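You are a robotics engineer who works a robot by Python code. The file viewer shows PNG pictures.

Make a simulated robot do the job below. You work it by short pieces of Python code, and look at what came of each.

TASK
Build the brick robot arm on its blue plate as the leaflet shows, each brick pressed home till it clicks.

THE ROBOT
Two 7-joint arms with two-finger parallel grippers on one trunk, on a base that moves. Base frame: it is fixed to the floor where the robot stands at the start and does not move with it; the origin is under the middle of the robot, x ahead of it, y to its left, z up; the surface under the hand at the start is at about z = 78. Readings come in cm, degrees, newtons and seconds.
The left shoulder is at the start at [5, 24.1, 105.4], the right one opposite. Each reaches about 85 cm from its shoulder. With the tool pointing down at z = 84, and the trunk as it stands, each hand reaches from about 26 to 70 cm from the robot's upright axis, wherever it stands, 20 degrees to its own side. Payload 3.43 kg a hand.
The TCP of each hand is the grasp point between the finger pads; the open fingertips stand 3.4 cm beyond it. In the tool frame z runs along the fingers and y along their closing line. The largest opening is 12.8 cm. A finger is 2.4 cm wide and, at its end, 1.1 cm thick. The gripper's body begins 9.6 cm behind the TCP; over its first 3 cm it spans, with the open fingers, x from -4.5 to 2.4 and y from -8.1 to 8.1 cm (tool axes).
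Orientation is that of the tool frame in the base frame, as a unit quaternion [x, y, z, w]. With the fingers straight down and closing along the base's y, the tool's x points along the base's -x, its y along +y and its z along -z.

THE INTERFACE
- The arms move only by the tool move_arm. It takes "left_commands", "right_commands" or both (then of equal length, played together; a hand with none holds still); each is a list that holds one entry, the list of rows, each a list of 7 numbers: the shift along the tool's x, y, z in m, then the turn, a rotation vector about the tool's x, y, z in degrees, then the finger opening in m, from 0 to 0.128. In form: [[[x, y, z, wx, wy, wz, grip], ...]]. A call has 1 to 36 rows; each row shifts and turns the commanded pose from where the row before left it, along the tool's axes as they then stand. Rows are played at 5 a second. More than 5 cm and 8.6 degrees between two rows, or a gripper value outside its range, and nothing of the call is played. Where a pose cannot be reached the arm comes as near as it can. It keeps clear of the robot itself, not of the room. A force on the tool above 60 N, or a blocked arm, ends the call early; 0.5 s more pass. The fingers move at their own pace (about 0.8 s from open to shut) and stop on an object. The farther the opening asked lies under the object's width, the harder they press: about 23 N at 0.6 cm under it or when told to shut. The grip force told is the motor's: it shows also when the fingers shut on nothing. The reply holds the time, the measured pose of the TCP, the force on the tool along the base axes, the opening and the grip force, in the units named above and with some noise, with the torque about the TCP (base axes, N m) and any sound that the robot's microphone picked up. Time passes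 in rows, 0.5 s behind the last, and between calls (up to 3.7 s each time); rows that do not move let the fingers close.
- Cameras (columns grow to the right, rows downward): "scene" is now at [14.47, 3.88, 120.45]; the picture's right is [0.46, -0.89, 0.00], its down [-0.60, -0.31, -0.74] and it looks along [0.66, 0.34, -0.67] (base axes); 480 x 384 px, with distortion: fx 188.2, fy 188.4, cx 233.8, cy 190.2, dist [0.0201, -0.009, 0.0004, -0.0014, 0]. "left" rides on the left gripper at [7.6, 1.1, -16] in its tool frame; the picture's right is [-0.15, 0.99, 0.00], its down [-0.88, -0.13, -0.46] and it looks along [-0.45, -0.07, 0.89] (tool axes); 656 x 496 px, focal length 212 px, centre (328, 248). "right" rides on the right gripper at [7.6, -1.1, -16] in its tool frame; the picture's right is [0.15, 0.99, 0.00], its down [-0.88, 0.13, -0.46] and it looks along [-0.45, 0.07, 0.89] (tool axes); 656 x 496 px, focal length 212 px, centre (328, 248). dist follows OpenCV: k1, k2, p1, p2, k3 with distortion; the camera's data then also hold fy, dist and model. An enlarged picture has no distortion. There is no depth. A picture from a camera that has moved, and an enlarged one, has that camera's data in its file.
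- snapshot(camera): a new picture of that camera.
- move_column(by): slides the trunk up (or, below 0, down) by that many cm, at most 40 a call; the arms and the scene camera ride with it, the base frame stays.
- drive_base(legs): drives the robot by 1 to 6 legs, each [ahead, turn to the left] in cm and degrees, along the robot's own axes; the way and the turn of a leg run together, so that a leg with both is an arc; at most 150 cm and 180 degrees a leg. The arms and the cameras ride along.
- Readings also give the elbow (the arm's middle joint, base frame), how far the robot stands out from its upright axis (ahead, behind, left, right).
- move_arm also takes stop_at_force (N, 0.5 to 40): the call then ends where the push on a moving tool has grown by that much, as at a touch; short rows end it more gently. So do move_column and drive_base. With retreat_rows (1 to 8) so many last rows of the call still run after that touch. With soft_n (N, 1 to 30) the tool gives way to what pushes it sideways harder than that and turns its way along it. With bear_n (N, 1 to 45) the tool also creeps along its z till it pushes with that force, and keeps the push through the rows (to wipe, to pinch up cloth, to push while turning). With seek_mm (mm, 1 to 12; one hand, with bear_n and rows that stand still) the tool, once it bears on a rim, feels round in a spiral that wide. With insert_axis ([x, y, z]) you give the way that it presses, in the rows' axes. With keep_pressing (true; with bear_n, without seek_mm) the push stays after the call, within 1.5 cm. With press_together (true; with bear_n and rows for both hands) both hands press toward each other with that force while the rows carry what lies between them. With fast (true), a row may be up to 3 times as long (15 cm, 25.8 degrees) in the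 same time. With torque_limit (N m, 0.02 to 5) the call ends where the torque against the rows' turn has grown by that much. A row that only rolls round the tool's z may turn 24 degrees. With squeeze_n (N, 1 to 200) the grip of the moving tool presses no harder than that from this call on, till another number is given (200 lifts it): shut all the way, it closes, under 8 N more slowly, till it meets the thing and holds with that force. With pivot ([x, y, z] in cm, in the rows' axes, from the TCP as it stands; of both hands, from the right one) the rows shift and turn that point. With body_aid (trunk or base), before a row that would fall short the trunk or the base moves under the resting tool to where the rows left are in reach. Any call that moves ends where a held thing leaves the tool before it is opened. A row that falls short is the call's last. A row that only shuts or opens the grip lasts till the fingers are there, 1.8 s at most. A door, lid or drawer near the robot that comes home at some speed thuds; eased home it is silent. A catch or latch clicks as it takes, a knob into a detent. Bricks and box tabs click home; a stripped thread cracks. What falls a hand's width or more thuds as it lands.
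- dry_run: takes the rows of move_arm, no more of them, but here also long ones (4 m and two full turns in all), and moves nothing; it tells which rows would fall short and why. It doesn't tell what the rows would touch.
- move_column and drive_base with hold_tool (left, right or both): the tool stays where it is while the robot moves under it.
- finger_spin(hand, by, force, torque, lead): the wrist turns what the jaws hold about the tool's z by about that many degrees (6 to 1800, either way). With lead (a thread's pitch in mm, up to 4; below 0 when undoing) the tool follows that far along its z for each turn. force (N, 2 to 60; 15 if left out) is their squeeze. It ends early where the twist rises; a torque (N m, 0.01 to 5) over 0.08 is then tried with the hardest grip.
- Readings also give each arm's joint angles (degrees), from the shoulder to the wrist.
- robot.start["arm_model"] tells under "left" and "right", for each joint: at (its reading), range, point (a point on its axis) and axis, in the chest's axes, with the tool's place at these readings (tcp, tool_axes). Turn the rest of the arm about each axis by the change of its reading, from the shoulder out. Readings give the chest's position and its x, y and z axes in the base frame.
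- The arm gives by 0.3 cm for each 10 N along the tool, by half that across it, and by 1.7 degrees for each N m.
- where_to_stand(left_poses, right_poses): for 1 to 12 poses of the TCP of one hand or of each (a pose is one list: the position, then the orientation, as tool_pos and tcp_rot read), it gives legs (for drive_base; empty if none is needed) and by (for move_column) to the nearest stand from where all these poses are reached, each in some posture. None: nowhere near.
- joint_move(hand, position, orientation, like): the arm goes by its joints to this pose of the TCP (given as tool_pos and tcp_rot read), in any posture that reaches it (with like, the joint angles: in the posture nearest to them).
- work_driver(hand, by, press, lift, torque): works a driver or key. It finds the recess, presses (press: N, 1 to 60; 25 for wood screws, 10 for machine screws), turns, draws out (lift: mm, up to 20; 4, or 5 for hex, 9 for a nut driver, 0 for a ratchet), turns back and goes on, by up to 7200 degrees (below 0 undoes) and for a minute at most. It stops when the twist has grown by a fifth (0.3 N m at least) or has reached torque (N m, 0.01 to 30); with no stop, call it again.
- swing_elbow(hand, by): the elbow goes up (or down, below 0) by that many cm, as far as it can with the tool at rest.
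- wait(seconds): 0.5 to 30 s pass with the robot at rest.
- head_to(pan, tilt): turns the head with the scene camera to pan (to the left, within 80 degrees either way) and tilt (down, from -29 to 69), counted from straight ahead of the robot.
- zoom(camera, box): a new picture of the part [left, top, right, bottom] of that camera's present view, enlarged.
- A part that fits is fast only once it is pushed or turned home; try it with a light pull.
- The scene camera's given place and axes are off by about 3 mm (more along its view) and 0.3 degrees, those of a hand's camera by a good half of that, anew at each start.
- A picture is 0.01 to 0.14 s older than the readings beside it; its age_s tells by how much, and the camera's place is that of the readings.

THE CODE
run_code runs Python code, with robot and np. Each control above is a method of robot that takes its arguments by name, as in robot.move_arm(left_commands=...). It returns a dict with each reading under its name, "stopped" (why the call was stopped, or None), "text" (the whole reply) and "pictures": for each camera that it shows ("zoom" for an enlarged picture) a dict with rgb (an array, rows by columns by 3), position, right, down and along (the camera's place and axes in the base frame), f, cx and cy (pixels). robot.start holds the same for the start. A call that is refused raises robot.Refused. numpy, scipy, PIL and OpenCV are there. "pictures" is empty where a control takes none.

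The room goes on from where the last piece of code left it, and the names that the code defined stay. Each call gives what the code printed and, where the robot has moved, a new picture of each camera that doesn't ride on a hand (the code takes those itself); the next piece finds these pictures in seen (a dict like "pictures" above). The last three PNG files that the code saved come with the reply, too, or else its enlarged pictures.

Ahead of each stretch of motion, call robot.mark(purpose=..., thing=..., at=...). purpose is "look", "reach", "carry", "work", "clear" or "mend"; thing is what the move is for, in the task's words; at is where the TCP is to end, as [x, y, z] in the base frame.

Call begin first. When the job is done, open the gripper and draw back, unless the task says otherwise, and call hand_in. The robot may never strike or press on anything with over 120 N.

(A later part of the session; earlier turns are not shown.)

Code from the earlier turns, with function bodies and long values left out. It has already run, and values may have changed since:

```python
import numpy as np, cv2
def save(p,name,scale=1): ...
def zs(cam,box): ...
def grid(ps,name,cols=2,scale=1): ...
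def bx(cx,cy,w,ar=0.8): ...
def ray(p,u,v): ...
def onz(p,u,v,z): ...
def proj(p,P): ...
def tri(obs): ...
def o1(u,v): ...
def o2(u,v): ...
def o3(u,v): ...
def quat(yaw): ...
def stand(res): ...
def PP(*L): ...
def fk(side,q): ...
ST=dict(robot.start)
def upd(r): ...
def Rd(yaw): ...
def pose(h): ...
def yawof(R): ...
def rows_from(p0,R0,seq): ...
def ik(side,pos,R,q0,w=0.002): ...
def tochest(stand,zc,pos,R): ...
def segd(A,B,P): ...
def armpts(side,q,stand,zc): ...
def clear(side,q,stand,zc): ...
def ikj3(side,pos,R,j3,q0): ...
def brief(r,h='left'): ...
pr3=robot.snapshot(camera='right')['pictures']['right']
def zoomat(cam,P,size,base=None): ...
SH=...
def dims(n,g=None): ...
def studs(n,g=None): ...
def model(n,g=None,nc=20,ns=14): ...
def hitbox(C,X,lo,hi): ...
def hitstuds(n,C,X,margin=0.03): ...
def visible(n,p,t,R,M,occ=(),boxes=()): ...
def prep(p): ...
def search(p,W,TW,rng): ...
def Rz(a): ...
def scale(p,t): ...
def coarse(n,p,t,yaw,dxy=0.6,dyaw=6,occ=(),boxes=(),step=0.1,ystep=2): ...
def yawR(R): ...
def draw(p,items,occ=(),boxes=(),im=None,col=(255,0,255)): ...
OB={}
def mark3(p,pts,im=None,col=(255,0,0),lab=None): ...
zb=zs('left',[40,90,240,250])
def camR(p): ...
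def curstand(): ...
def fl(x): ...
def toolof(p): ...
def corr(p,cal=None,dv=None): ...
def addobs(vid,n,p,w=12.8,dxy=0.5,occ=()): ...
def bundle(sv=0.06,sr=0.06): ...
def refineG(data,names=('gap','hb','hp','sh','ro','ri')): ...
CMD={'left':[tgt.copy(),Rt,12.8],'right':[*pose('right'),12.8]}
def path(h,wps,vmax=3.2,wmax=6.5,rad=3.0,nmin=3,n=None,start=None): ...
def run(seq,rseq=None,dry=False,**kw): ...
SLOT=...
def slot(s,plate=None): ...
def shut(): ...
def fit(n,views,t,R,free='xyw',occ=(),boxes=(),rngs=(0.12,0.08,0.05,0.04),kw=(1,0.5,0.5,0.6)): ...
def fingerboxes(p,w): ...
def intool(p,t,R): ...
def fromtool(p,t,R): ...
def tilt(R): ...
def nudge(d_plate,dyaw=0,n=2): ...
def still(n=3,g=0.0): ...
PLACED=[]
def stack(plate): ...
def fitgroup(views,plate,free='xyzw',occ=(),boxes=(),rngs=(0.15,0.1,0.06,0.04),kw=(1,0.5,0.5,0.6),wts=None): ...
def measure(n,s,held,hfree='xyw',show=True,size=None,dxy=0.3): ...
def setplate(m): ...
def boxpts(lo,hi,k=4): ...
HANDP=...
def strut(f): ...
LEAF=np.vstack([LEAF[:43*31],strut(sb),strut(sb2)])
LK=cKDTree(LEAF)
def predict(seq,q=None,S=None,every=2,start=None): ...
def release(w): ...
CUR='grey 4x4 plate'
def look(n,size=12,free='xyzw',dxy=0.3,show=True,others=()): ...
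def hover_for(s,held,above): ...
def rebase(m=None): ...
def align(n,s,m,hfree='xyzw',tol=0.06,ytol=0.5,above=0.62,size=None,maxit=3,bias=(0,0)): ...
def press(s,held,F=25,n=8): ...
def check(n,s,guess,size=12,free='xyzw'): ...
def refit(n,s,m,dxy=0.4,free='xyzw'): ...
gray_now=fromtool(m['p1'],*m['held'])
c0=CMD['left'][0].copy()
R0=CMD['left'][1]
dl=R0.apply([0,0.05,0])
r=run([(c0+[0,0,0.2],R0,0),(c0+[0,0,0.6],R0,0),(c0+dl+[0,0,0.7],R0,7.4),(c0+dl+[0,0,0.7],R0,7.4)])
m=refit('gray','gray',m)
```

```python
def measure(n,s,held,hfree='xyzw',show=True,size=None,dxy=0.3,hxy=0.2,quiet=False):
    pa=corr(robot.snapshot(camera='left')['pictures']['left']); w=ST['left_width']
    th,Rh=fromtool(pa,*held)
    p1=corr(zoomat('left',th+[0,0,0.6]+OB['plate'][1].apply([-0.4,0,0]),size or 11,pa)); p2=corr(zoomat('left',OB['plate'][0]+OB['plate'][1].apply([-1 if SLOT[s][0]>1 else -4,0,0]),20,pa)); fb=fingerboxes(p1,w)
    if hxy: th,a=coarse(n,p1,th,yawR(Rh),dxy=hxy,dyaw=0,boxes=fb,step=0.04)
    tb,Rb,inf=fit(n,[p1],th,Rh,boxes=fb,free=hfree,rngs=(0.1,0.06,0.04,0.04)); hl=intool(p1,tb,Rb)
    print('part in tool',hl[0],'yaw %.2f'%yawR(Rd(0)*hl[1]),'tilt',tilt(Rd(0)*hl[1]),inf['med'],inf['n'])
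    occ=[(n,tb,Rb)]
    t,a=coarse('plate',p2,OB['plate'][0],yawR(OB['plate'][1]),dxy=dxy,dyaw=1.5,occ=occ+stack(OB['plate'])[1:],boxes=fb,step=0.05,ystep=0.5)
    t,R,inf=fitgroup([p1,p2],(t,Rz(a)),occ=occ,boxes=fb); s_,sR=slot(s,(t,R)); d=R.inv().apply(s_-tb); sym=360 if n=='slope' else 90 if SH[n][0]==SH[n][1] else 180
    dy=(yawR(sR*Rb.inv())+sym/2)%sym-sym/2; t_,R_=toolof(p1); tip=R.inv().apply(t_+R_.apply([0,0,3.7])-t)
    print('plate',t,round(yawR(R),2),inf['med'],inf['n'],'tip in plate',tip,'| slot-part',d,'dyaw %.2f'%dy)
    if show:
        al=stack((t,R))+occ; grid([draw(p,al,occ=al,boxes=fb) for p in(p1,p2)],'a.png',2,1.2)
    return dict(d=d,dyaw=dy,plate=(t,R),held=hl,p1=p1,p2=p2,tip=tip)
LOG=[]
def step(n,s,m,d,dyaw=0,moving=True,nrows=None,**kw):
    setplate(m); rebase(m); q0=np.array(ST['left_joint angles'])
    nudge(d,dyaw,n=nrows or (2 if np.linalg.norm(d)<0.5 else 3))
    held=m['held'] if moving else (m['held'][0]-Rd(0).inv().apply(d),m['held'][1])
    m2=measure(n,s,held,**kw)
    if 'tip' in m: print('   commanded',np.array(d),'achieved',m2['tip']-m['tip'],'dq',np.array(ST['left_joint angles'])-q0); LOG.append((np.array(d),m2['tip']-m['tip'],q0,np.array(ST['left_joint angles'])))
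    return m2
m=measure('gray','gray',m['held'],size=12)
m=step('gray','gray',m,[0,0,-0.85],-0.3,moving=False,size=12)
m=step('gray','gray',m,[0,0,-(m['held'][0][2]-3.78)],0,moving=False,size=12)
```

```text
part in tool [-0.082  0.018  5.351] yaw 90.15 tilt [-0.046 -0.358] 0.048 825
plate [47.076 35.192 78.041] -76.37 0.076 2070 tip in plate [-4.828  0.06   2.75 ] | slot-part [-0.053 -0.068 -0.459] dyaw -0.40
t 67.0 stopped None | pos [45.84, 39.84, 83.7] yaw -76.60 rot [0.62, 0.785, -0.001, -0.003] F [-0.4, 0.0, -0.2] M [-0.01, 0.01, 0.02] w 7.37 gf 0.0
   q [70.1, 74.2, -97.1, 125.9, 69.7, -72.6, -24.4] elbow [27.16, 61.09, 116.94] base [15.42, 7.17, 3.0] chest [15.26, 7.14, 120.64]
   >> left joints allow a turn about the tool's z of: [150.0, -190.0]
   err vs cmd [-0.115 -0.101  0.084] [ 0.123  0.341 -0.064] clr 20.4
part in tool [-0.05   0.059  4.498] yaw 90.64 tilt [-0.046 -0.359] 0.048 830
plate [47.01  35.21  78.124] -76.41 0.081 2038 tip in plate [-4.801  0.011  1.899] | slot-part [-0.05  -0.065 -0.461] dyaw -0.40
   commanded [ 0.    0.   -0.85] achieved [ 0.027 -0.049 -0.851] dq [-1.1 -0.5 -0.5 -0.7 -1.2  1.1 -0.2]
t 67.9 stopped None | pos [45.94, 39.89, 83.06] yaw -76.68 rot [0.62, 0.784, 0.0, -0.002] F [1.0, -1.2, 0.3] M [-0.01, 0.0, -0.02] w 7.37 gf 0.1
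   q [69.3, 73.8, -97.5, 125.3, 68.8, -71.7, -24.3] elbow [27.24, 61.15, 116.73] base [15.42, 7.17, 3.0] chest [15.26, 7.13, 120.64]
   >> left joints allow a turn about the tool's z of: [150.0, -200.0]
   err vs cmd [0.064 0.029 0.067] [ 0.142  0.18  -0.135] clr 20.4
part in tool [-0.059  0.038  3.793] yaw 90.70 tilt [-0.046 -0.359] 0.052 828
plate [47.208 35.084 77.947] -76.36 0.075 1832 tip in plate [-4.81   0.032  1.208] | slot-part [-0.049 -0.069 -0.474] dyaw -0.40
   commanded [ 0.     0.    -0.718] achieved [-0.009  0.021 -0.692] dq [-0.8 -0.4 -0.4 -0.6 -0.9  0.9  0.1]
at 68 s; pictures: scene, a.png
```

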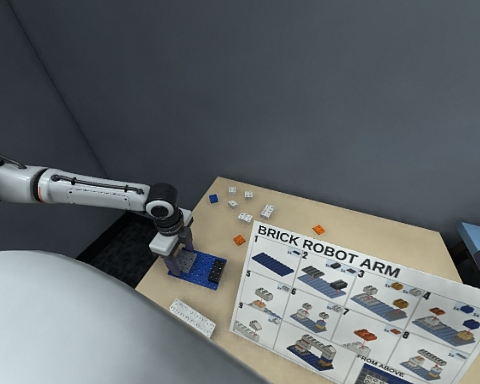

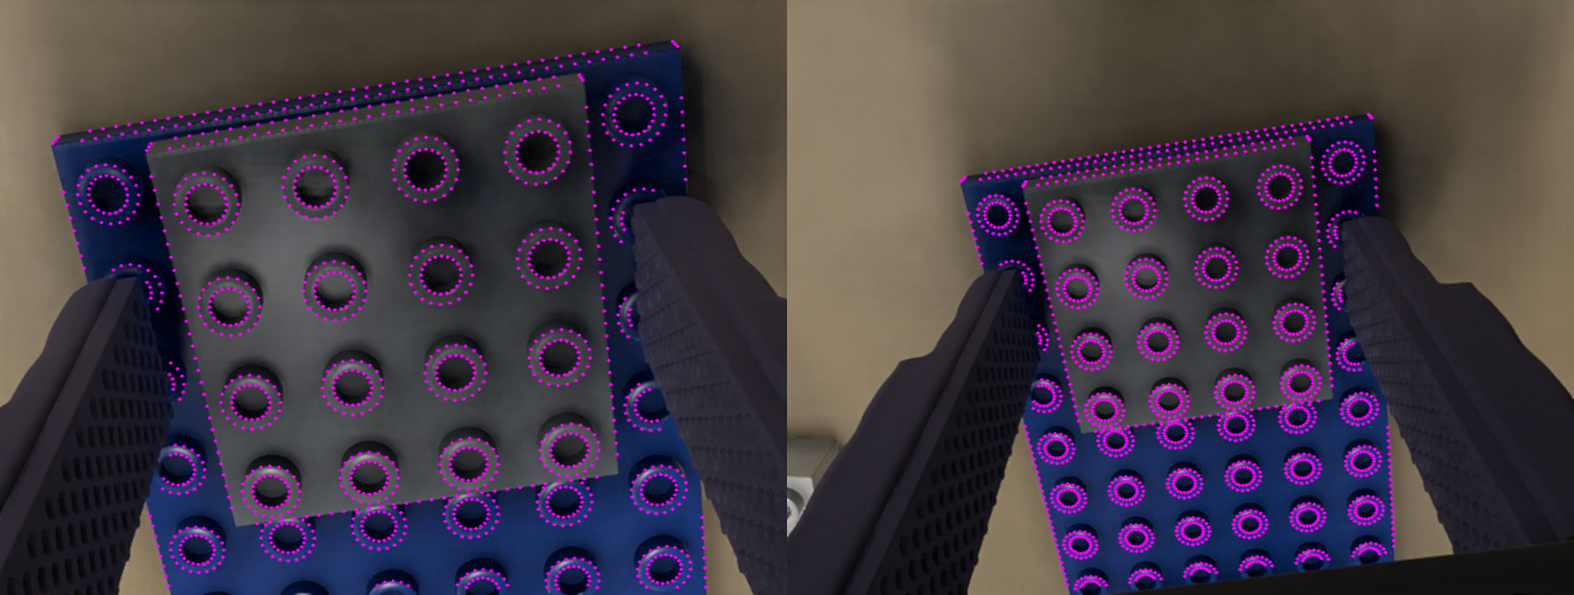

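```python
r=run(shut())
setplate(m); rebase(m)
c0=CMD['left'][0].copy(); R0=CMD['left'][1]; R1=Rz(0.3)*R0; dl=OB['plate'][1].apply([-0.05,-0.05,0])
r=run([(c0+[0,0,0.5],R0,0),(c0+[0,0,1.3],R0,0),(c0+dl+[0,0,1.7],R1,0),(c0+dl+[0,0,1.4],R1,0),(c0+dl+[0,0,1.0],R1,0)])
m=measure('gray','gray',m['held'],size=12,hfree='xyzuvw')
```

```text
t 68.9 stopped None | pos [45.94, 39.89, 83.06] yaw -76.68 rot [0.62, 0.784, 0.0, -0.002] F [0.4, 0.1, -0.2] M [0.01, -0.04, 0.01] w 6.29 gf 22.5
   q [69.3, 73.8, -97.5, 125.3, 68.8, -71.7, -24.3] elbow [27.24, 61.15, 116.73] base [15.42, 7.17, 3.0] chest [15.26, 7.13, 120.64]
   >> left joints allow a turn about the tool's z of: [150.0, -200.0]
   err vs cmd [0.064 0.029 0.067] [ 0.142  0.18  -0.135] clr 20.4
t 70.2 stopped None | pos [45.86, 39.89, 83.93] yaw -76.19 rot [0.617, 0.787, 0.0, -0.002] F [-0.5, 0.0, 0.7] M [-0.01, 0.0, -0.02] w 6.29 gf 23.1
   q [69.9, 74.5, -96.4, 126.2, 69.9, -73.0, -24.0] elbow [27.16, 61.02, 117.16] base [15.42, 7.17, 3.0] chest [15.26, 7.13, 120.64]
   >> left joints allow a turn about the tool's z of: [150.0, -190.0]
   err vs cmd [-0.112  0.028 -0.028] [0.141 0.18  0.048] clr 20.5
part in tool [-0.051  0.023  3.75 ] yaw 90.53 tilt [-0.12   0.037] 0.045 790
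plate [47.055 35.228 78.056] -76.47 0.086 1674 tip in plate [-4.811  0.017  2.187] | slot-part [-0.039 -0.04  -1.497] dyaw -0.75
at 70 s; pictures: scene, a.png
```

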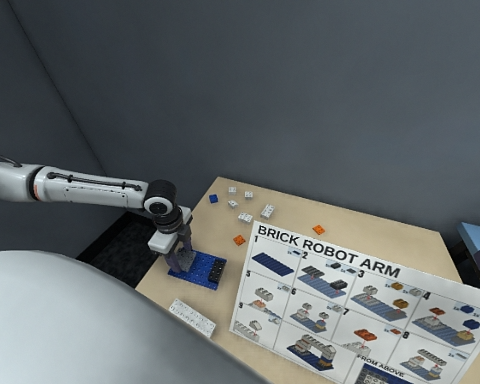

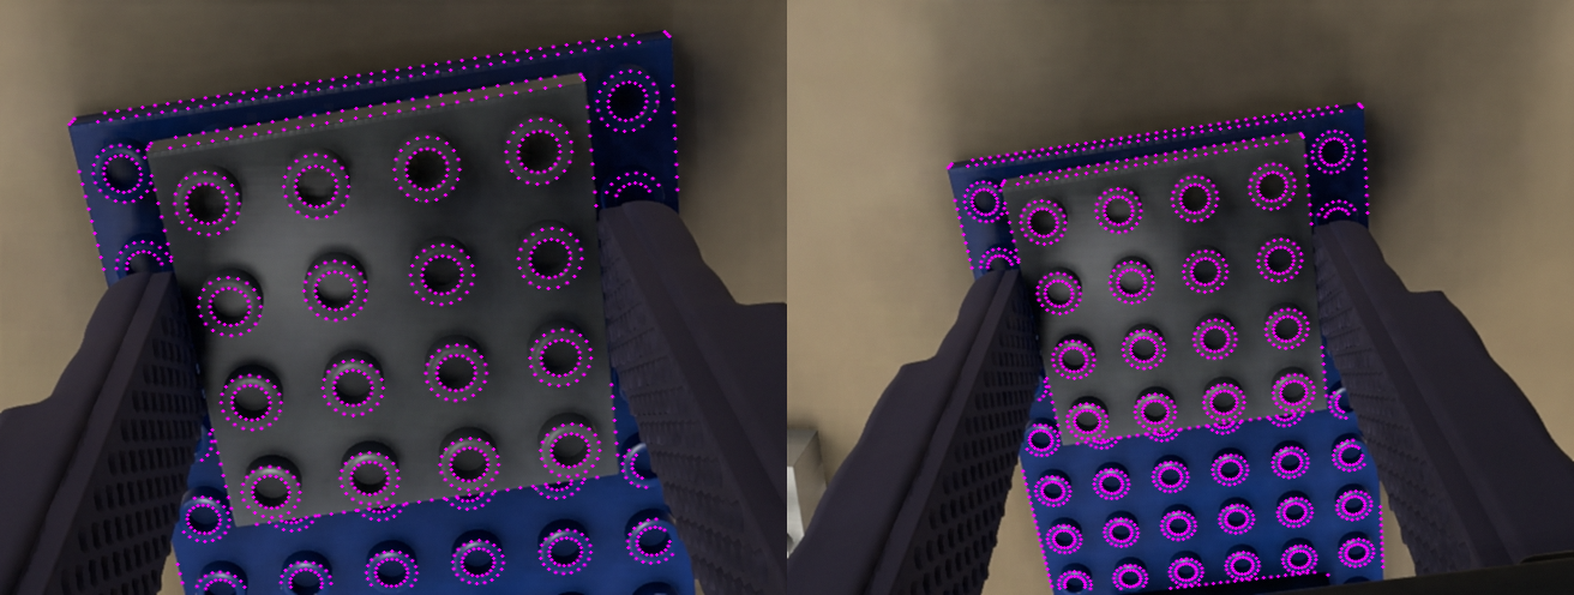

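```python
m=step('gray','gray',m,[m['d'][0],m['d'][1],-0.5],-0.6,size=12,nrows=3)
m=step('gray','gray',m,[m['d'][0],m['d'][1],m['d'][2]+0.56],m['dyaw'] if abs(m['dyaw'])>0.2 else 0,size=12,nrows=3)
```

```text
t 71.3 stopped None | pos [45.75, 40.0, 83.29] yaw -76.68 rot [0.62, 0.784, -0.001, -0.002] F [-0.4, -0.4, -0.8] M [0.01, 0.04, 0.01] w 6.29 gf 23.3
   q [69.2, 74.3, -96.8, 125.8, 69.2, -72.2, -24.5] elbow [26.94, 61.26, 116.73] base [15.42, 7.17, 3.0] chest [15.26, 7.14, 120.64]
   >> left joints allow a turn about the tool's z of: [150.0, -200.0]
   err vs cmd [-0.113  0.072 -0.147] [0.053 0.251 0.165] clr 20.5
part in tool [-0.053  0.023  3.753] yaw 90.53 tilt [-0.12   0.037] 0.046 791
plate [47.064 35.217 78.011] -76.37 0.083 1594 tip in plate [-4.889 -0.022  1.629] | slot-part [ 0.036  0.    -0.936] dyaw -0.26
   commanded [-0.039 -0.04  -0.5  ] achieved [-0.077 -0.039 -0.558] dq [-0.7 -0.2 -0.4 -0.4 -0.7  0.8 -0.5]
t 72.1 stopped None | pos [45.86, 39.92, 82.98] yaw -77.09 rot [0.623, 0.782, -0.001, -0.001] F [0.2, 0.6, -0.5] M [0.02, 0.04, -0.03] w 6.29 gf 22.7
   q [68.9, 74.1, -97.0, 125.6, 68.7, -71.8, -24.9] elbow [26.97, 61.28, 116.74] base [15.42, 7.17, 3.0] chest [15.26, 7.13, 120.64]
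   >> left joints allow a turn about the tool's z of: [150.0, -200.0]
   err vs cmd [ 0.026 -0.027  0.041] [-0.018  0.161  0.011] clr 20.5
part in tool [-0.058  0.022  3.766] yaw 90.54 tilt [-0.12   0.037] 0.053 789
plate [47.177 35.161 78.088] -76.29 0.079 1562 tip in plate [-4.871 -0.043  1.306] | slot-part [ 0.012  0.022 -0.6  ] dyaw 0.23
   commanded [ 0.036  0.    -0.376] achieved [ 0.018 -0.021 -0.322] dq [-0.3 -0.2 -0.2 -0.2 -0.5  0.4 -0.4]
at 72 s; pictures: scene, a.png
```

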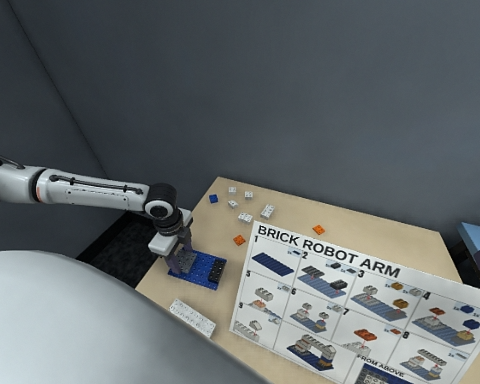

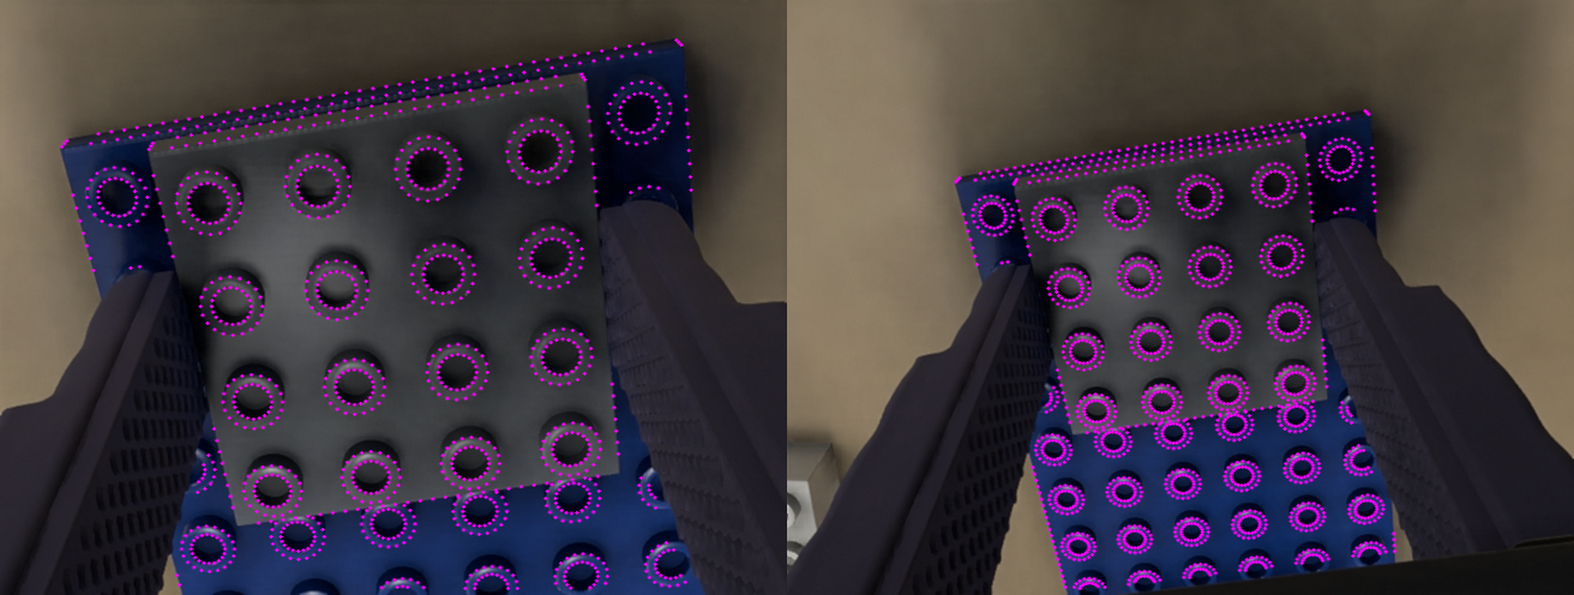

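```python
setplate(m); rebase(m)
r=press('gray',m['held'],30,9)
m=measure('gray','gray',m['held'],hfree='xyzuvw',size=12)
```

```text
t 74.0 stopped None | pos [45.84, 39.94, 82.58] yaw -77.09 rot [0.623, 0.782, 0.001, -0.001] F [-4.3, 2.6, 29.1] M [0.07, 0.17, 0.08] w 6.29 gf 22.9
   q [68.0, 73.6, -97.0, 124.8, 68.1, -71.2, -24.8] elbow [27.59, 60.97, 116.26] base [15.42, 7.17, 3.0] chest [15.11, 6.98, 120.75]
   >> left joints allow a turn about the tool's z of: [150.0, -200.0]
   mean force [-3.32, 1.62, 23.65]
part in tool [-0.037  0.023  3.541] yaw 90.34 tilt [-0.279 -0.217] 0.05 786
plate [47.052 35.121 77.955] -76.7 0.085 1434 tip in plate [-4.858 -0.018  0.84 ] | slot-part [ 0.021 -0.005 -0.359] dyaw 0.02
at 74 s; pictures: scene, a.png
```

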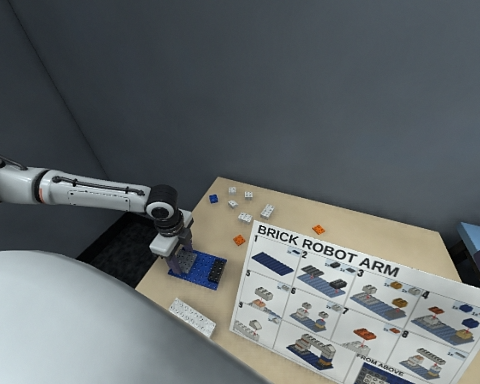

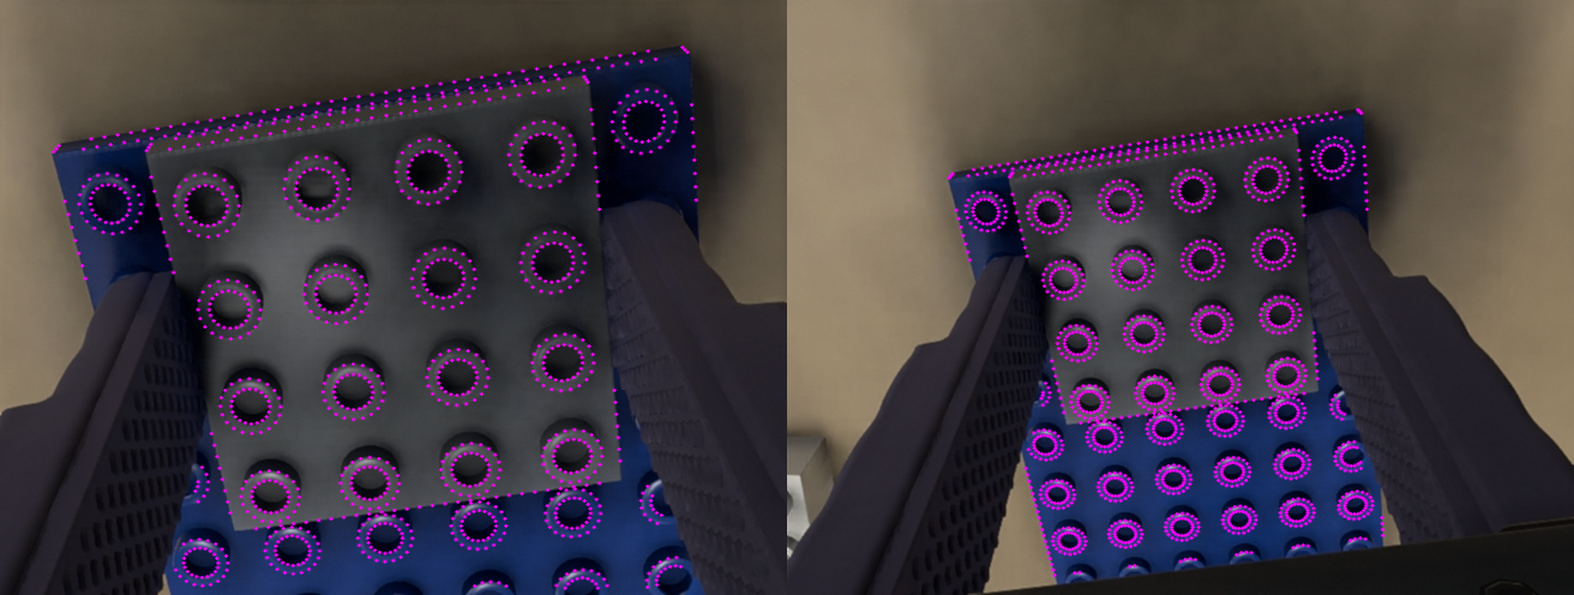

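```python
setplate(m); rebase(m); gray_now=fromtool(m['p1'],*m['held'])
r=release(7.4)
c0=CMD['left'][0].copy(); R0=CMD['left'][1]; CMD['left'][0]=c0-[0,0,1.33]
robot.mark(purpose='work',thing=CUR,at=fl(slot('gray')[0]+[0,0,4.45]))
r=run([(c0+[0,0,0.2],R0,7.4),(c0+[0,0,1.1],R0,7.4),(c0+[0,0,1.35],R0,7.4)])
m=check('gray','gray',gray_now)
if m['held'][0][2]>4.6 and np.hypot(*m['d'][:2])<0.07:
    r=run(shut())
    r=upd(robot.move_arm(left_commands=still(10),bear_n=45)); brief(r); print(r.get('left_mean force'))
    m=check('gray','gray',(gray_now[0]-[0,0,0.2],gray_now[1]))
```

```text
t 75.7 stopped None | pos [45.84, 39.94, 82.56] yaw -77.25 rot [0.624, 0.781, -0.001, -0.002] F [-0.1, -1.1, -0.3] M [-0.01, 0.01, 0.0] w 7.39 gf 0.0
   q [68.1, 73.7, -96.8, 124.9, 68.2, -71.4, -24.9] elbow [27.59, 60.97, 116.26] base [15.42, 7.17, 3.0] chest [15.26, 7.16, 120.54]
   >> left joints allow a turn about the tool's z of: [150.0, -200.0]
t 76.6 stopped None | pos [45.84, 39.95, 84.03] yaw -77.25 rot [0.624, 0.781, -0.001, -0.001] F [0.5, -0.8, 0.0] M [0.02, -0.02, 0.02] w 7.39 gf 0.2
   q [69.4, 74.9, -95.5, 126.7, 70.0, -73.4, -25.1] elbow [26.85, 61.34, 116.76] base [15.42, 7.17, 3.0] chest [15.26, 7.16, 120.54]
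   >> left joints allow a turn about the tool's z of: [150.0, -200.0]
   err vs cmd [-0.039  0.063  0.142] [-0.018  0.161 -0.15 ] clr 20.5
part in tool [-0.054  0.186  5.138] yaw 90.38 tilt [-0.168 -0.288] 0.058 826
plate [47.124 35.246 77.981] -76.83 0.09 2118 tip in plate [-4.875 -0.183  2.43 ] | slot-part [ 0.022 -0.001 -0.352] dyaw -0.02
t 77.8 stopped None | pos [45.85, 39.96, 84.0] yaw -77.25 rot [0.624, 0.781, -0.001, -0.001] F [-0.2, 0.6, 0.1] M [0.01, -0.03, -0.01] w 0.0 gf 17.6
   q [69.4, 74.9, -95.5, 126.7, 69.9, -73.4, -25.1] elbow [26.85, 61.34, 116.76] base [15.42, 7.17, 3.0] chest [15.26, 7.16, 120.54]
   >> left joints allow a turn about the tool's z of: [150.0, -200.0]
   err vs cmd [-0.029  0.073  0.112] [-0.018  0.161 -0.15 ] clr 20.5
t 80.0 stopped None | pos [45.81, 40.12, 83.08] yaw -77.09 rot [0.623, 0.782, 0.002, -0.001] F [-6.8, 6.7, 45.2] M [-0.01, 0.25, 0.0] w 0.0 gf 18.4
   q [67.7, 74.1, -95.7, 125.3, 68.4, -72.0, -25.1] elbow [26.99, 61.21, 116.45] base [15.42, 7.18, 3.0] chest [15.04, 7.01, 120.75]
   >> left joints allow a turn about the tool's z of: [150.0, -200.0] | heard: click
[-4.22, 3.82, 31.02]
part in tool [-0.079  0.145  4.42 ] yaw 90.30 tilt [-0.305  0.015] 0.054 502
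plate [47.179 35.281 78.054] -76.87 0.058 1578 tip in plate [-4.88  -0.145  1.373] | slot-part [ 0.003 -0.003 -0.013] dyaw -0.01
at 80 s; pictures: scene, a.png
```

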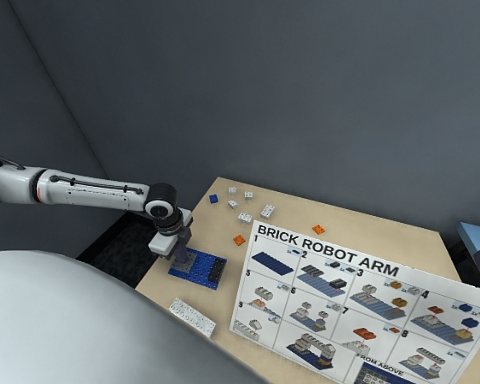

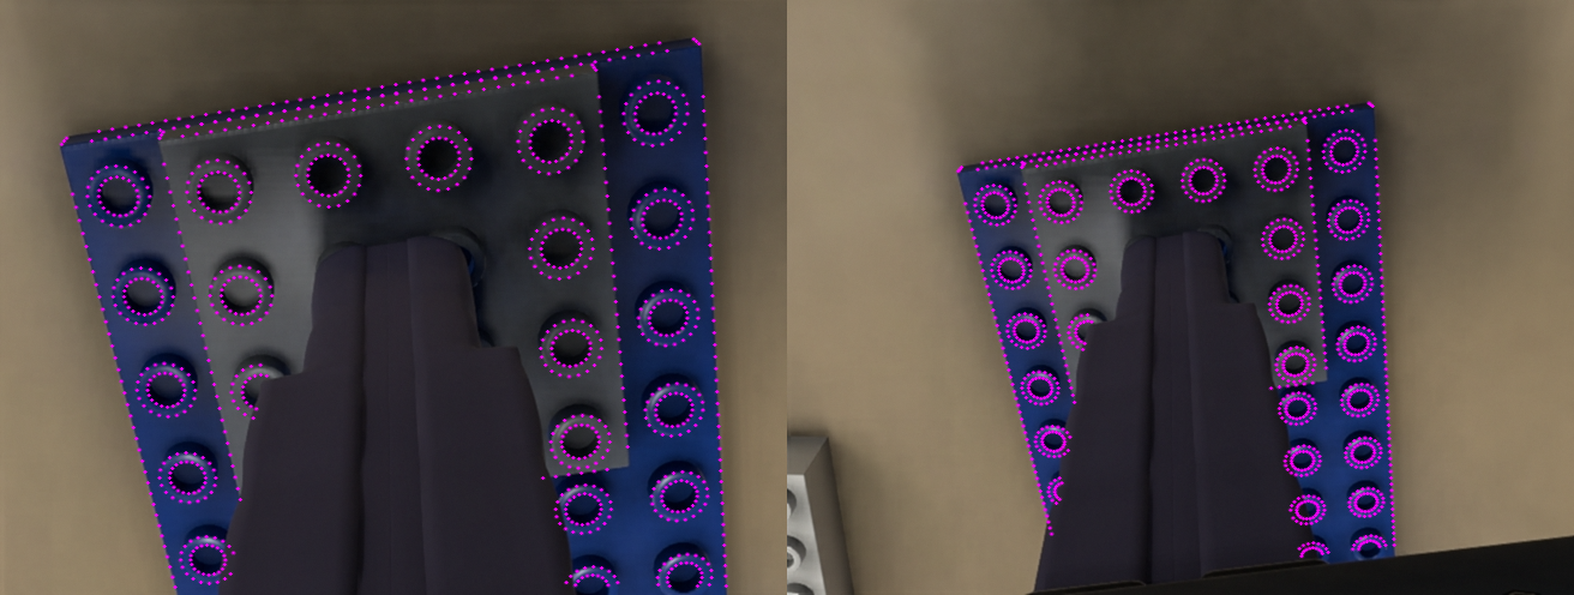

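```python
setplate(m); rebase(m); PLACED.append(('gray','gray')); DEPTH=0.045*45
CMD['left'][0]=CMD['left'][0]-[0,0,DEPTH]
ax=np.array(ST['robot x, y, heading'][:2])
def tryS(n,yaw,hd,j3=-97):
    S=(*ax,hd); p=np.r_[OB[n][0][:2],82.15]; R=Rd(yaw)
    q,e=ikj3('left',*tochest(S,120.6,p,R),j3,np.array([70,30,j3,80,80,-75,-30.])); W=armpts('left',q,S,120.6)
    print(n,'yaw %.0f heading %d'%(yaw,hd),q.round(0),'err %.1f'%e,'upper %.1f fore %.1f hand %.1f'%(segd(W[0],W[1],LEAF),segd(W[1],W[2],LEAF),LK.query(R.apply(HANDP)+p)[0].min()),W[1].round(0))
for hd in(3,-8,-20,-30): tryS('yellow',-119,hd)
for hd in(3,-20,-30,-38): tryS('wD',-100,hd)
for hd in(-10,-18,-25): tryS('wA',-58.3,hd); tryS('wB',-62.2,hd)
for hd in(-20,-30): tryS('o2',-122,hd); tryS('o2',-32,hd)
for hd in(3,): tryS('blue',-42.6,hd); tryS('wC',-86,hd); tryS('slope',-20,hd); tryS('o1',-115,hd); tryS('o1',-25,hd)
```

```text
yellow yaw -119 heading 3 [ 76.  17. -97.  81.  78. -77. -56.] err 0.0 upper 22.3 fore 7.1 hand 4.4 [ 48.  40. 113.]
yellow yaw -119 heading -8 [ 75.  34. -97.  94.  76. -76. -48.] err 0.0 upper 23.0 fore 8.2 hand 4.4 [ 52.  42. 114.]
yellow yaw -119 heading -20 [ 74.  52. -97. 106.  74. -74. -41.] err 0.0 upper 22.4 fore 9.1 hand 4.4 [ 55.  43. 115.]
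yellow yaw -119 heading -30 [ 71.  67. -97. 115.  72. -71. -37.] err 0.0 upper 21.2 fore 9.4 hand 4.4 [ 57.  43. 116.]
wD yaw -100 heading 3 [ 74. -23. -97.  26.  84. -75. -52.] err 1.1 upper 10.4 fore 5.3 hand 7.7 [ 47.  19. 113.]
wD yaw -100 heading -20 [ 77.  17. -97.  69.  82. -75. -27.] err 0.0 upper 11.1 fore 10.4 hand 7.7 [ 58.  25. 114.]
wD yaw -100 heading -30 [ 77.  34. -97.  83.  80. -74. -19.] err 0.0 upper 12.5 fore 12.0 hand 7.7 [ 62.  26. 114.]
wD yaw -100 heading -38 [ 76.  46. -97.  92.  79. -73. -14.] err 0.0 upper 13.1 fore 12.1 hand 7.7 [ 65.  26. 115.]
wA yaw -58 heading -10 [ 75.  27. -97.  10. 101. -75. -67.] err 0.0 upper 19.0 fore 19.3 hand 31.3 [ 54.  38. 113.]
wB yaw -62 heading -10 [ 76.  24. -97.  18.  98. -74. -59.] err 0.0 upper 17.8 fore 17.9 hand 28.4 [ 54.  36. 114.]
wA yaw -58 heading -18 [ 75.  52. -97.  41.  98. -71. -53.] err 0.0 upper 23.8 fore 26.3 hand 31.3 [ 54.  45. 115.]
wB yaw -62 heading -18 [ 76.  46. -97.  44.  96. -72. -47.] err 0.0 upper 22.0 fore 23.4 hand 28.4 [ 55.  42. 115.]
wA yaw -58 heading -25 [ 74.  66. -97.  51.  99. -69. -49.] err 0.0 upper 23.8 fore 28.0 hand 31.3 [ 54.  46. 116.]
wB yaw -62 heading -25 [ 75.  60. -97.  55.  95. -70. -43.] err 0.0 upper 22.3 fore 25.2 hand 28.4 [ 56.  44. 116.]
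o2 yaw -122 heading -20 [ 78.  14. -97.  35.  91. -74. -81.] err 0.0 upper 10.6 fore 11.0 hand 19.2 [ 58.  23. 114.]
o2 yaw -32 heading -20 [ 78.  14. -97.  35.  91. -74.   9.] err 0.0 upper 10.6 fore 11.0 hand 16.0 [ 58.  23. 114.]
o2 yaw -122 heading -30 [ 78.  36. -97.  58.  89. -73. -69.] err 0.0 upper 13.3 fore 15.3 hand 19.2 [ 62.  27. 115.]
o2 yaw -32 heading -30 [ 78.  36. -97.  58.  89. -73.  21.] err 0.0 upper 13.3 fore 15.3 hand 16.0 [ 62.  27. 115.]
blue yaw -43 heading 3 [ 77.  32. -97.  37.  94. -73. -40.] err 0.0 upper 29.3 fore 28.3 hand 28.8 [ 45.  47. 114.]
wC yaw -86 heading 3 [ 78.  27. -97.  62.  86. -74. -53.] err 0.0 upper 27.4 fore 19.2 hand 16.3 [ 46.  45. 114.]
slope yaw -20 heading 3 [ 78.  23. -97.  38.  92. -74.  -8.] err 0.0 upper 25.5 fore 23.1 hand 23.8 [ 47.  43. 114.]
o1 yaw -115 heading 3 [ 76.  38. -97.  91.  78. -75. -63.] err 0.0 upper 31.8 fore 12.7 hand 8.2 [ 43.  50. 114.]
o1 yaw -25 heading 3 [ 76.  38. -97.  91.  78. -75.  27.] err 0.0 upper 31.7 fore 12.7 hand 8.1 [ 43.  50. 114.]
at 80 s; pictures: none, as the robot has not moved
```

```python
print('leaflet corner',tri([(corr(zb),360/1.5,504/1.5),(pr3,583/1.5,248/1.5)]))
CUR='yellow 2x2 brick'; g=OB['yellow'][0]; gR=Rd(yawR(OB['yellow'][1])-90); c0=CMD['left'][0]+[0,0,DEPTH]
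seq=path('left',[(c0+[0,0,4.5],CMD['left'][1],1.5),([63,29,88],Rd(-105),5),(np.r_[g[:2]+[0.5,2],87],gR,5),(np.r_[g[:2],85],gR,5)],rad=4)
print(len(seq)); predict(seq)
robot.mark(purpose='reach',thing=CUR,at=fl(np.r_[g[:2],82.15]))
r=run(seq); lk=look('yellow',9); rebase(lk)
predict([(np.r_[g[:2],82.15],gR,5)])
save(zoomat('scene',[56,19,104],30),'b.png',1.6)
```

```text
leaflet corner (array([ 52.99 ,  20.303, 104.417]), [0.18, 0.18])
15
  min clearance upper-arm axis 22.9, forearm axis 8.2, hand surface 4.3 end q [ 76.  18. -93.  82.  78. -81. -57.] elbow [ 47.  41. 113.]
t 83.5 stopped None | pos [62.88, 15.37, 85.26] yaw -118.82 rot [0.861, 0.509, 0.001, -0.002] F [0.0, 0.4, 0.9] M [0.0, 0.02, 0.02] w 5.0 gf 0.1
   q [76.3, 18.5, -92.1, 83.6, 77.7, -82.4, -55.6] elbow [48.13, 40.71, 113.28] base [15.42, 7.17, 3.0] chest [15.39, 7.14, 120.51]
   >> left joints allow a turn about the tool's z of: [110.0, -250.0]
   err vs cmd [-0.096 -0.1    0.26 ] [0.256 0.018 0.162] clr 7.4
tool by pic [62.979 15.294 85.366] -118.87
  z fixed yellow [62.896 15.491 78.015] -29.29 0.075 274 in tool [ 0.115 -0.143  7.352] yaw 89.58
  z free  yellow [62.894 15.489 78.005] -29.29 0.07 274 in tool [ 0.112 -0.143  7.362] yaw 89.58
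  min clearance upper-arm axis 22.1, forearm axis 6.9, hand surface 4.4 end q [ 74.  18. -94.  81.  76. -79. -57.] elbow [ 48.  41. 112.]
at 84 s; pictures: scene, a.png, b.png
```

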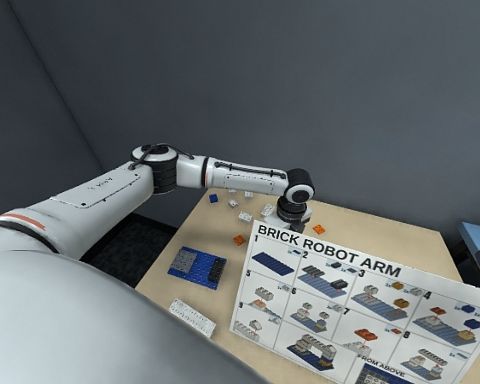

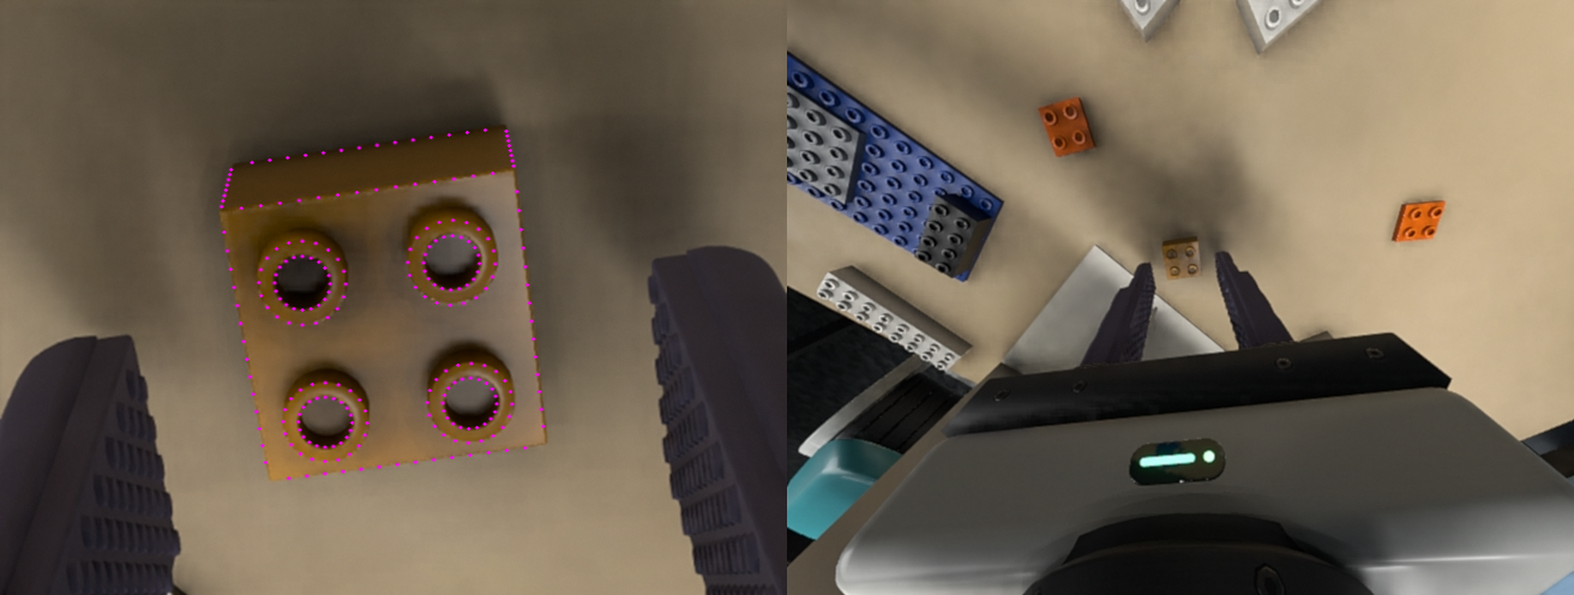

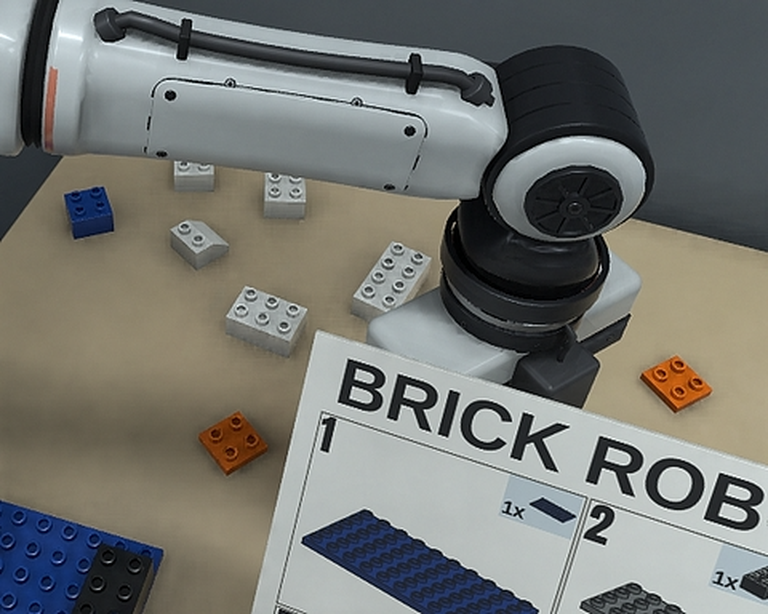

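```python
def descend_grip(n,lk,h,w=None,yawsym=90):
    t,R=lk['fixed']; t=(t+lk['free'][0])/2; c0=CMD['left'][0].copy(); R0=CMD['left'][1]
    dy=(yawR(Rd(0)*R)+45)%90-45; dy=dy if abs(dy)>0.25 else 0
    e=c0+R0.apply([t[0],t[1]-0.02,t[2]-(3.385+h)])
    robot.mark(purpose='reach',thing=CUR,at=fl(e))
    w=w or CMD['left'][2]
    r=run(path('left',[(e,Rz(dy)*R0,w)],vmax=1.6)); return r
def grip(n,size=9):
    r=run(shut()); lk=look(n,size); rebase(lk); return lk
r=descend_grip('yellow',lk,0.75); OB['yellow']=(lk['t'],lk['R'])
lk=grip('yellow')
def carry(n,s,held,via,above=1.5,size=9,hfree='xyzw'):
    ts,Rs=slot(s); sym=90 if n!='slope' else 90
    dy=(yawR(Rd(0)*held[1])+45)%90-45; R=Rd(yawR(OB['plate'][1])-dy); hv=ts+[0,0,above]-R.apply(held[0])
    seq=path('left',[(p,Rd(a),0) for p,a in via]+[(hv+[0,0,3.0],R,0),(hv,R,0)],vmax=3.0,rad=3); print(len(seq)); predict(seq)
    robot.mark(purpose='carry',thing=CUR,at=fl(hv-[0,0,above]))
    r=run(seq); m=measure(n,s,held,size=size,hfree=hfree); setplate(m); rebase(m); return m
if 2.9<ST['left_width']<3.3:
    c0=CMD['left'][0].copy()
    m=carry('yellow','yellow',lk['free'],[(c0+[0.3,0.5,4.5],-119),([62,27,88],-105)])
```

```text
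t 84.8 stopped None | pos [62.82, 15.44, 82.09] yaw -119.33 rot [0.863, 0.505, 0.0, -0.002] F [0.0, 0.2, -0.5] M [-0.03, -0.02, -0.01] w 5.0 gf 0.0
   q [73.2, 17.9, -93.4, 81.2, 75.3, -79.5, -57.0] elbow [47.5, 40.57, 111.64] base [15.42, 7.17, 3.0] chest [15.39, 7.14, 120.51]
   >> left joints allow a turn about the tool's z of: [110.0, -270.0]
   err vs cmd [-0.022 -0.07  -0.001] [0.198 0.116 0.068] clr 6.8
t 86.0 stopped None | pos [62.82, 15.43, 82.09] yaw -119.33 rot [0.863, 0.505, 0.0, -0.002] F [0.4, -0.3, 0.0] M [-0.03, 0.01, -0.01] w 3.06 gf 23.2
   q [73.2, 17.9, -93.4, 81.3, 75.3, -79.5, -57.0] elbow [47.5, 40.57, 111.64] base [15.42, 7.17, 3.0] chest [15.39, 7.14, 120.51]
   >> left joints allow a turn about the tool's z of: [110.0, -270.0]
   err vs cmd [-0.022 -0.08  -0.001] [0.198 0.116 0.068] clr 6.8
tool by pic [62.891 15.408 82.092] -119.22
  z fixed yellow [62.933 15.441 78.015] -29.46 0.073 234 in tool [0.043 0.03  4.077] yaw 89.76
  z free  yellow [62.947 15.463 78.072] -29.45 0.061 237 in tool [0.07  0.031 4.02 ] yaw 89.77
13
  min clearance upper-arm axis 22.4, forearm axis 7.2, hand surface 3.7 end q [ 71.  54. -91. 125.  71. -83.  -7.] elbow [ 37.  56. 114.]
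t 89.0 stopped None | pos [48.49, 29.16, 85.95] yaw -76.60 rot [0.62, 0.785, 0.001, -0.002] F [0.1, -0.1, -0.3] M [0.0, 0.0, -0.01] w 3.06 gf 22.8
   q [70.2, 53.9, -91.4, 125.2, 70.3, -82.9, -7.0] elbow [36.43, 56.19, 114.09] base [15.42, 7.17, 3.0] chest [15.37, 7.05, 120.84]
   >> left joints allow a turn about the tool's z of: [170.0, -180.0]
   err vs cmd [-0.128  0.187 -0.145] [0.232 0.109 0.038] clr 9.3
part in tool [0.11  0.024 3.943] yaw 89.88 tilt [-0.079 -0.131] 0.044 239
plate [47.085 35.468 78.099] -76.79 0.076 2719 tip in plate [6.314 0.013 4.219] | slot-part [ 0.197 -0.037 -1.417] dyaw 0.03
at 89 s; pictures: scene, a.png
```

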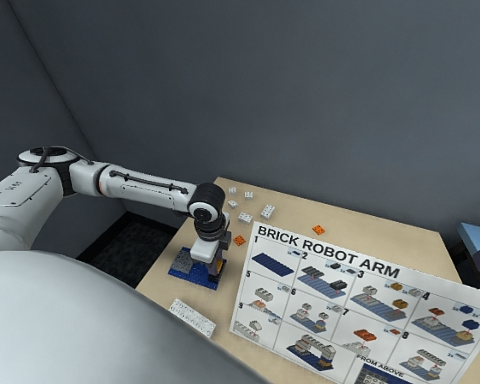

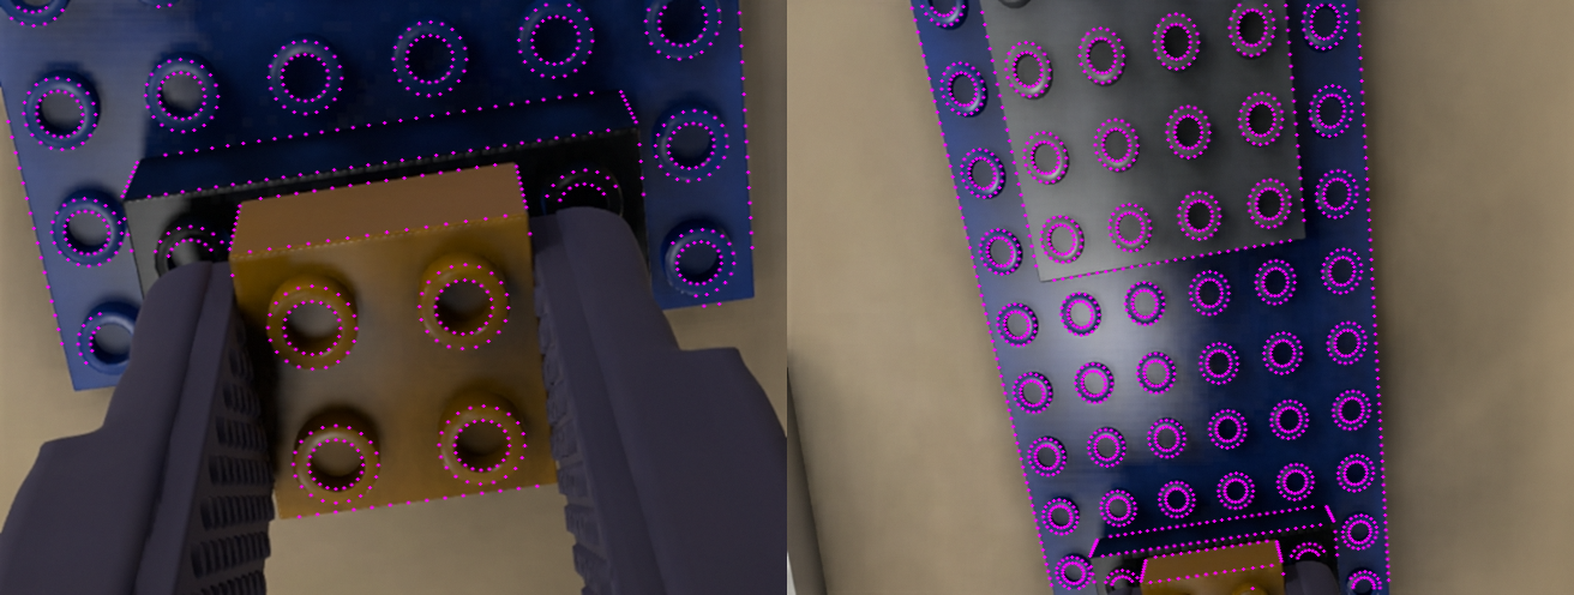

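```python
def stereo(n,s,m,size=13,show='b.png'):
    tp,Rp=m['plate']; tb,Rb=fromtool(m['p1'],*m['held']); w=ST['left_width']; t_,R_=toolof(m['p1'])
    base=robot.snapshot(camera='scene')['pictures']['scene']
    ps=zoomat('scene',tb+[0.5,0.3,0.3],size,base); ps2=zoomat('scene',tp+[0.5,0.3,1],22,base)
    bxs=lambda d:[(t_+d,R_,(-1.35,w/2,-10),(1.35,w/2+1.7,3.5)),(t_+d,R_,(-1.35,-w/2-1.7,-10),(1.35,-w/2,3.5)),(t_+d,R_,(-2.7,-7.5,-14.3),(2.7,7.5,-9.3)),(t_+d,R_,(-4.7,-2.5,-14.3),(0,2.5,-8.5)),(t_+d,R_,(-4.5,-4.5,-28),(12,4.5,-14))]
    d0=np.array(SOFF); t,a=coarse('plate',ps2,tp+d0,yawR(Rp),dxy=0.35 if np.any(d0) else 0.8,dyaw=0,occ=[(x,y+d0,z) for x,y,z in stack((tp,Rp))[1:]+[(n,tb,Rb)]],boxes=bxs(d0),step=0.05)
    d=t-tp
    t,R,inf=fitgroup([ps,ps2],(t,Rp),free='xyzw',occ=[(n,tb+d,Rb)],boxes=bxs(d),rngs=(0.15,0.1,0.08,0.06)); d=t-tp
    dR=R*Rp.inv(); mp=lambda X:t+dR.apply(X-tp)
    v=(tb-m['p1']['position']); v=v/-v[2]     # along the hand camera's ray, per cm of depth in z
    M=model(n,ns=24); Rs=dR*Rb; occ=stack((t,R)); e=0
    for rg in(0.15,0.1,0.07,0.07):
        t1=mp(tb+v*e); vis=visible(n,ps,t1,Rs,M,occ,bxs(d)); W=Rs.apply(M[0][vis])+t1
        q,nr,wt=search(ps,W,Rs.apply(M[1][vis]),max(2,rg*scale(ps,t1))); sc=scale(ps,t1)
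        r0=((proj(ps,W)-q)*nr).sum(1)/sc; J=((proj(ps,W+dR.apply(v)*0.01)-proj(ps,W))*nr).sum(1)/0.01/sc
        ww=wt**2/(1+(r0/(rg/3))**2); e-=(ww*J*r0).sum()/(ww*J*J).sum()
    print('stereo: plate offset',d,inf['med'],inf['n'],'| part pts',vis.sum(),'med %.3f'%(np.median(np.abs(r0))*10),'info %.1f'%(ww*J*J).sum(),'depth correction %.3f'%e,'-> in tool',intool(m['p1'],tb+v*e,Rb)[0])
    al=occ+[(n,mp(tb+v*e),Rs)]
    if show: grid([draw(ps,al,occ=al,boxes=bxs(d)),ps['rgb']],show,2,1.6)
    return intool(m['p1'],tb+v*e,Rb),d
SOFF=np.zeros(3)
h2,d=stereo('yellow','yellow',m)
```

```text
stereo: plate offset [ 0.807  0.139 -0.649] 0.086 2345 | part pts 110 med 0.056 info 25.5 depth correction -0.016 -> in tool [0.116 0.025 3.928]
at 89 s; pictures: b.png
```

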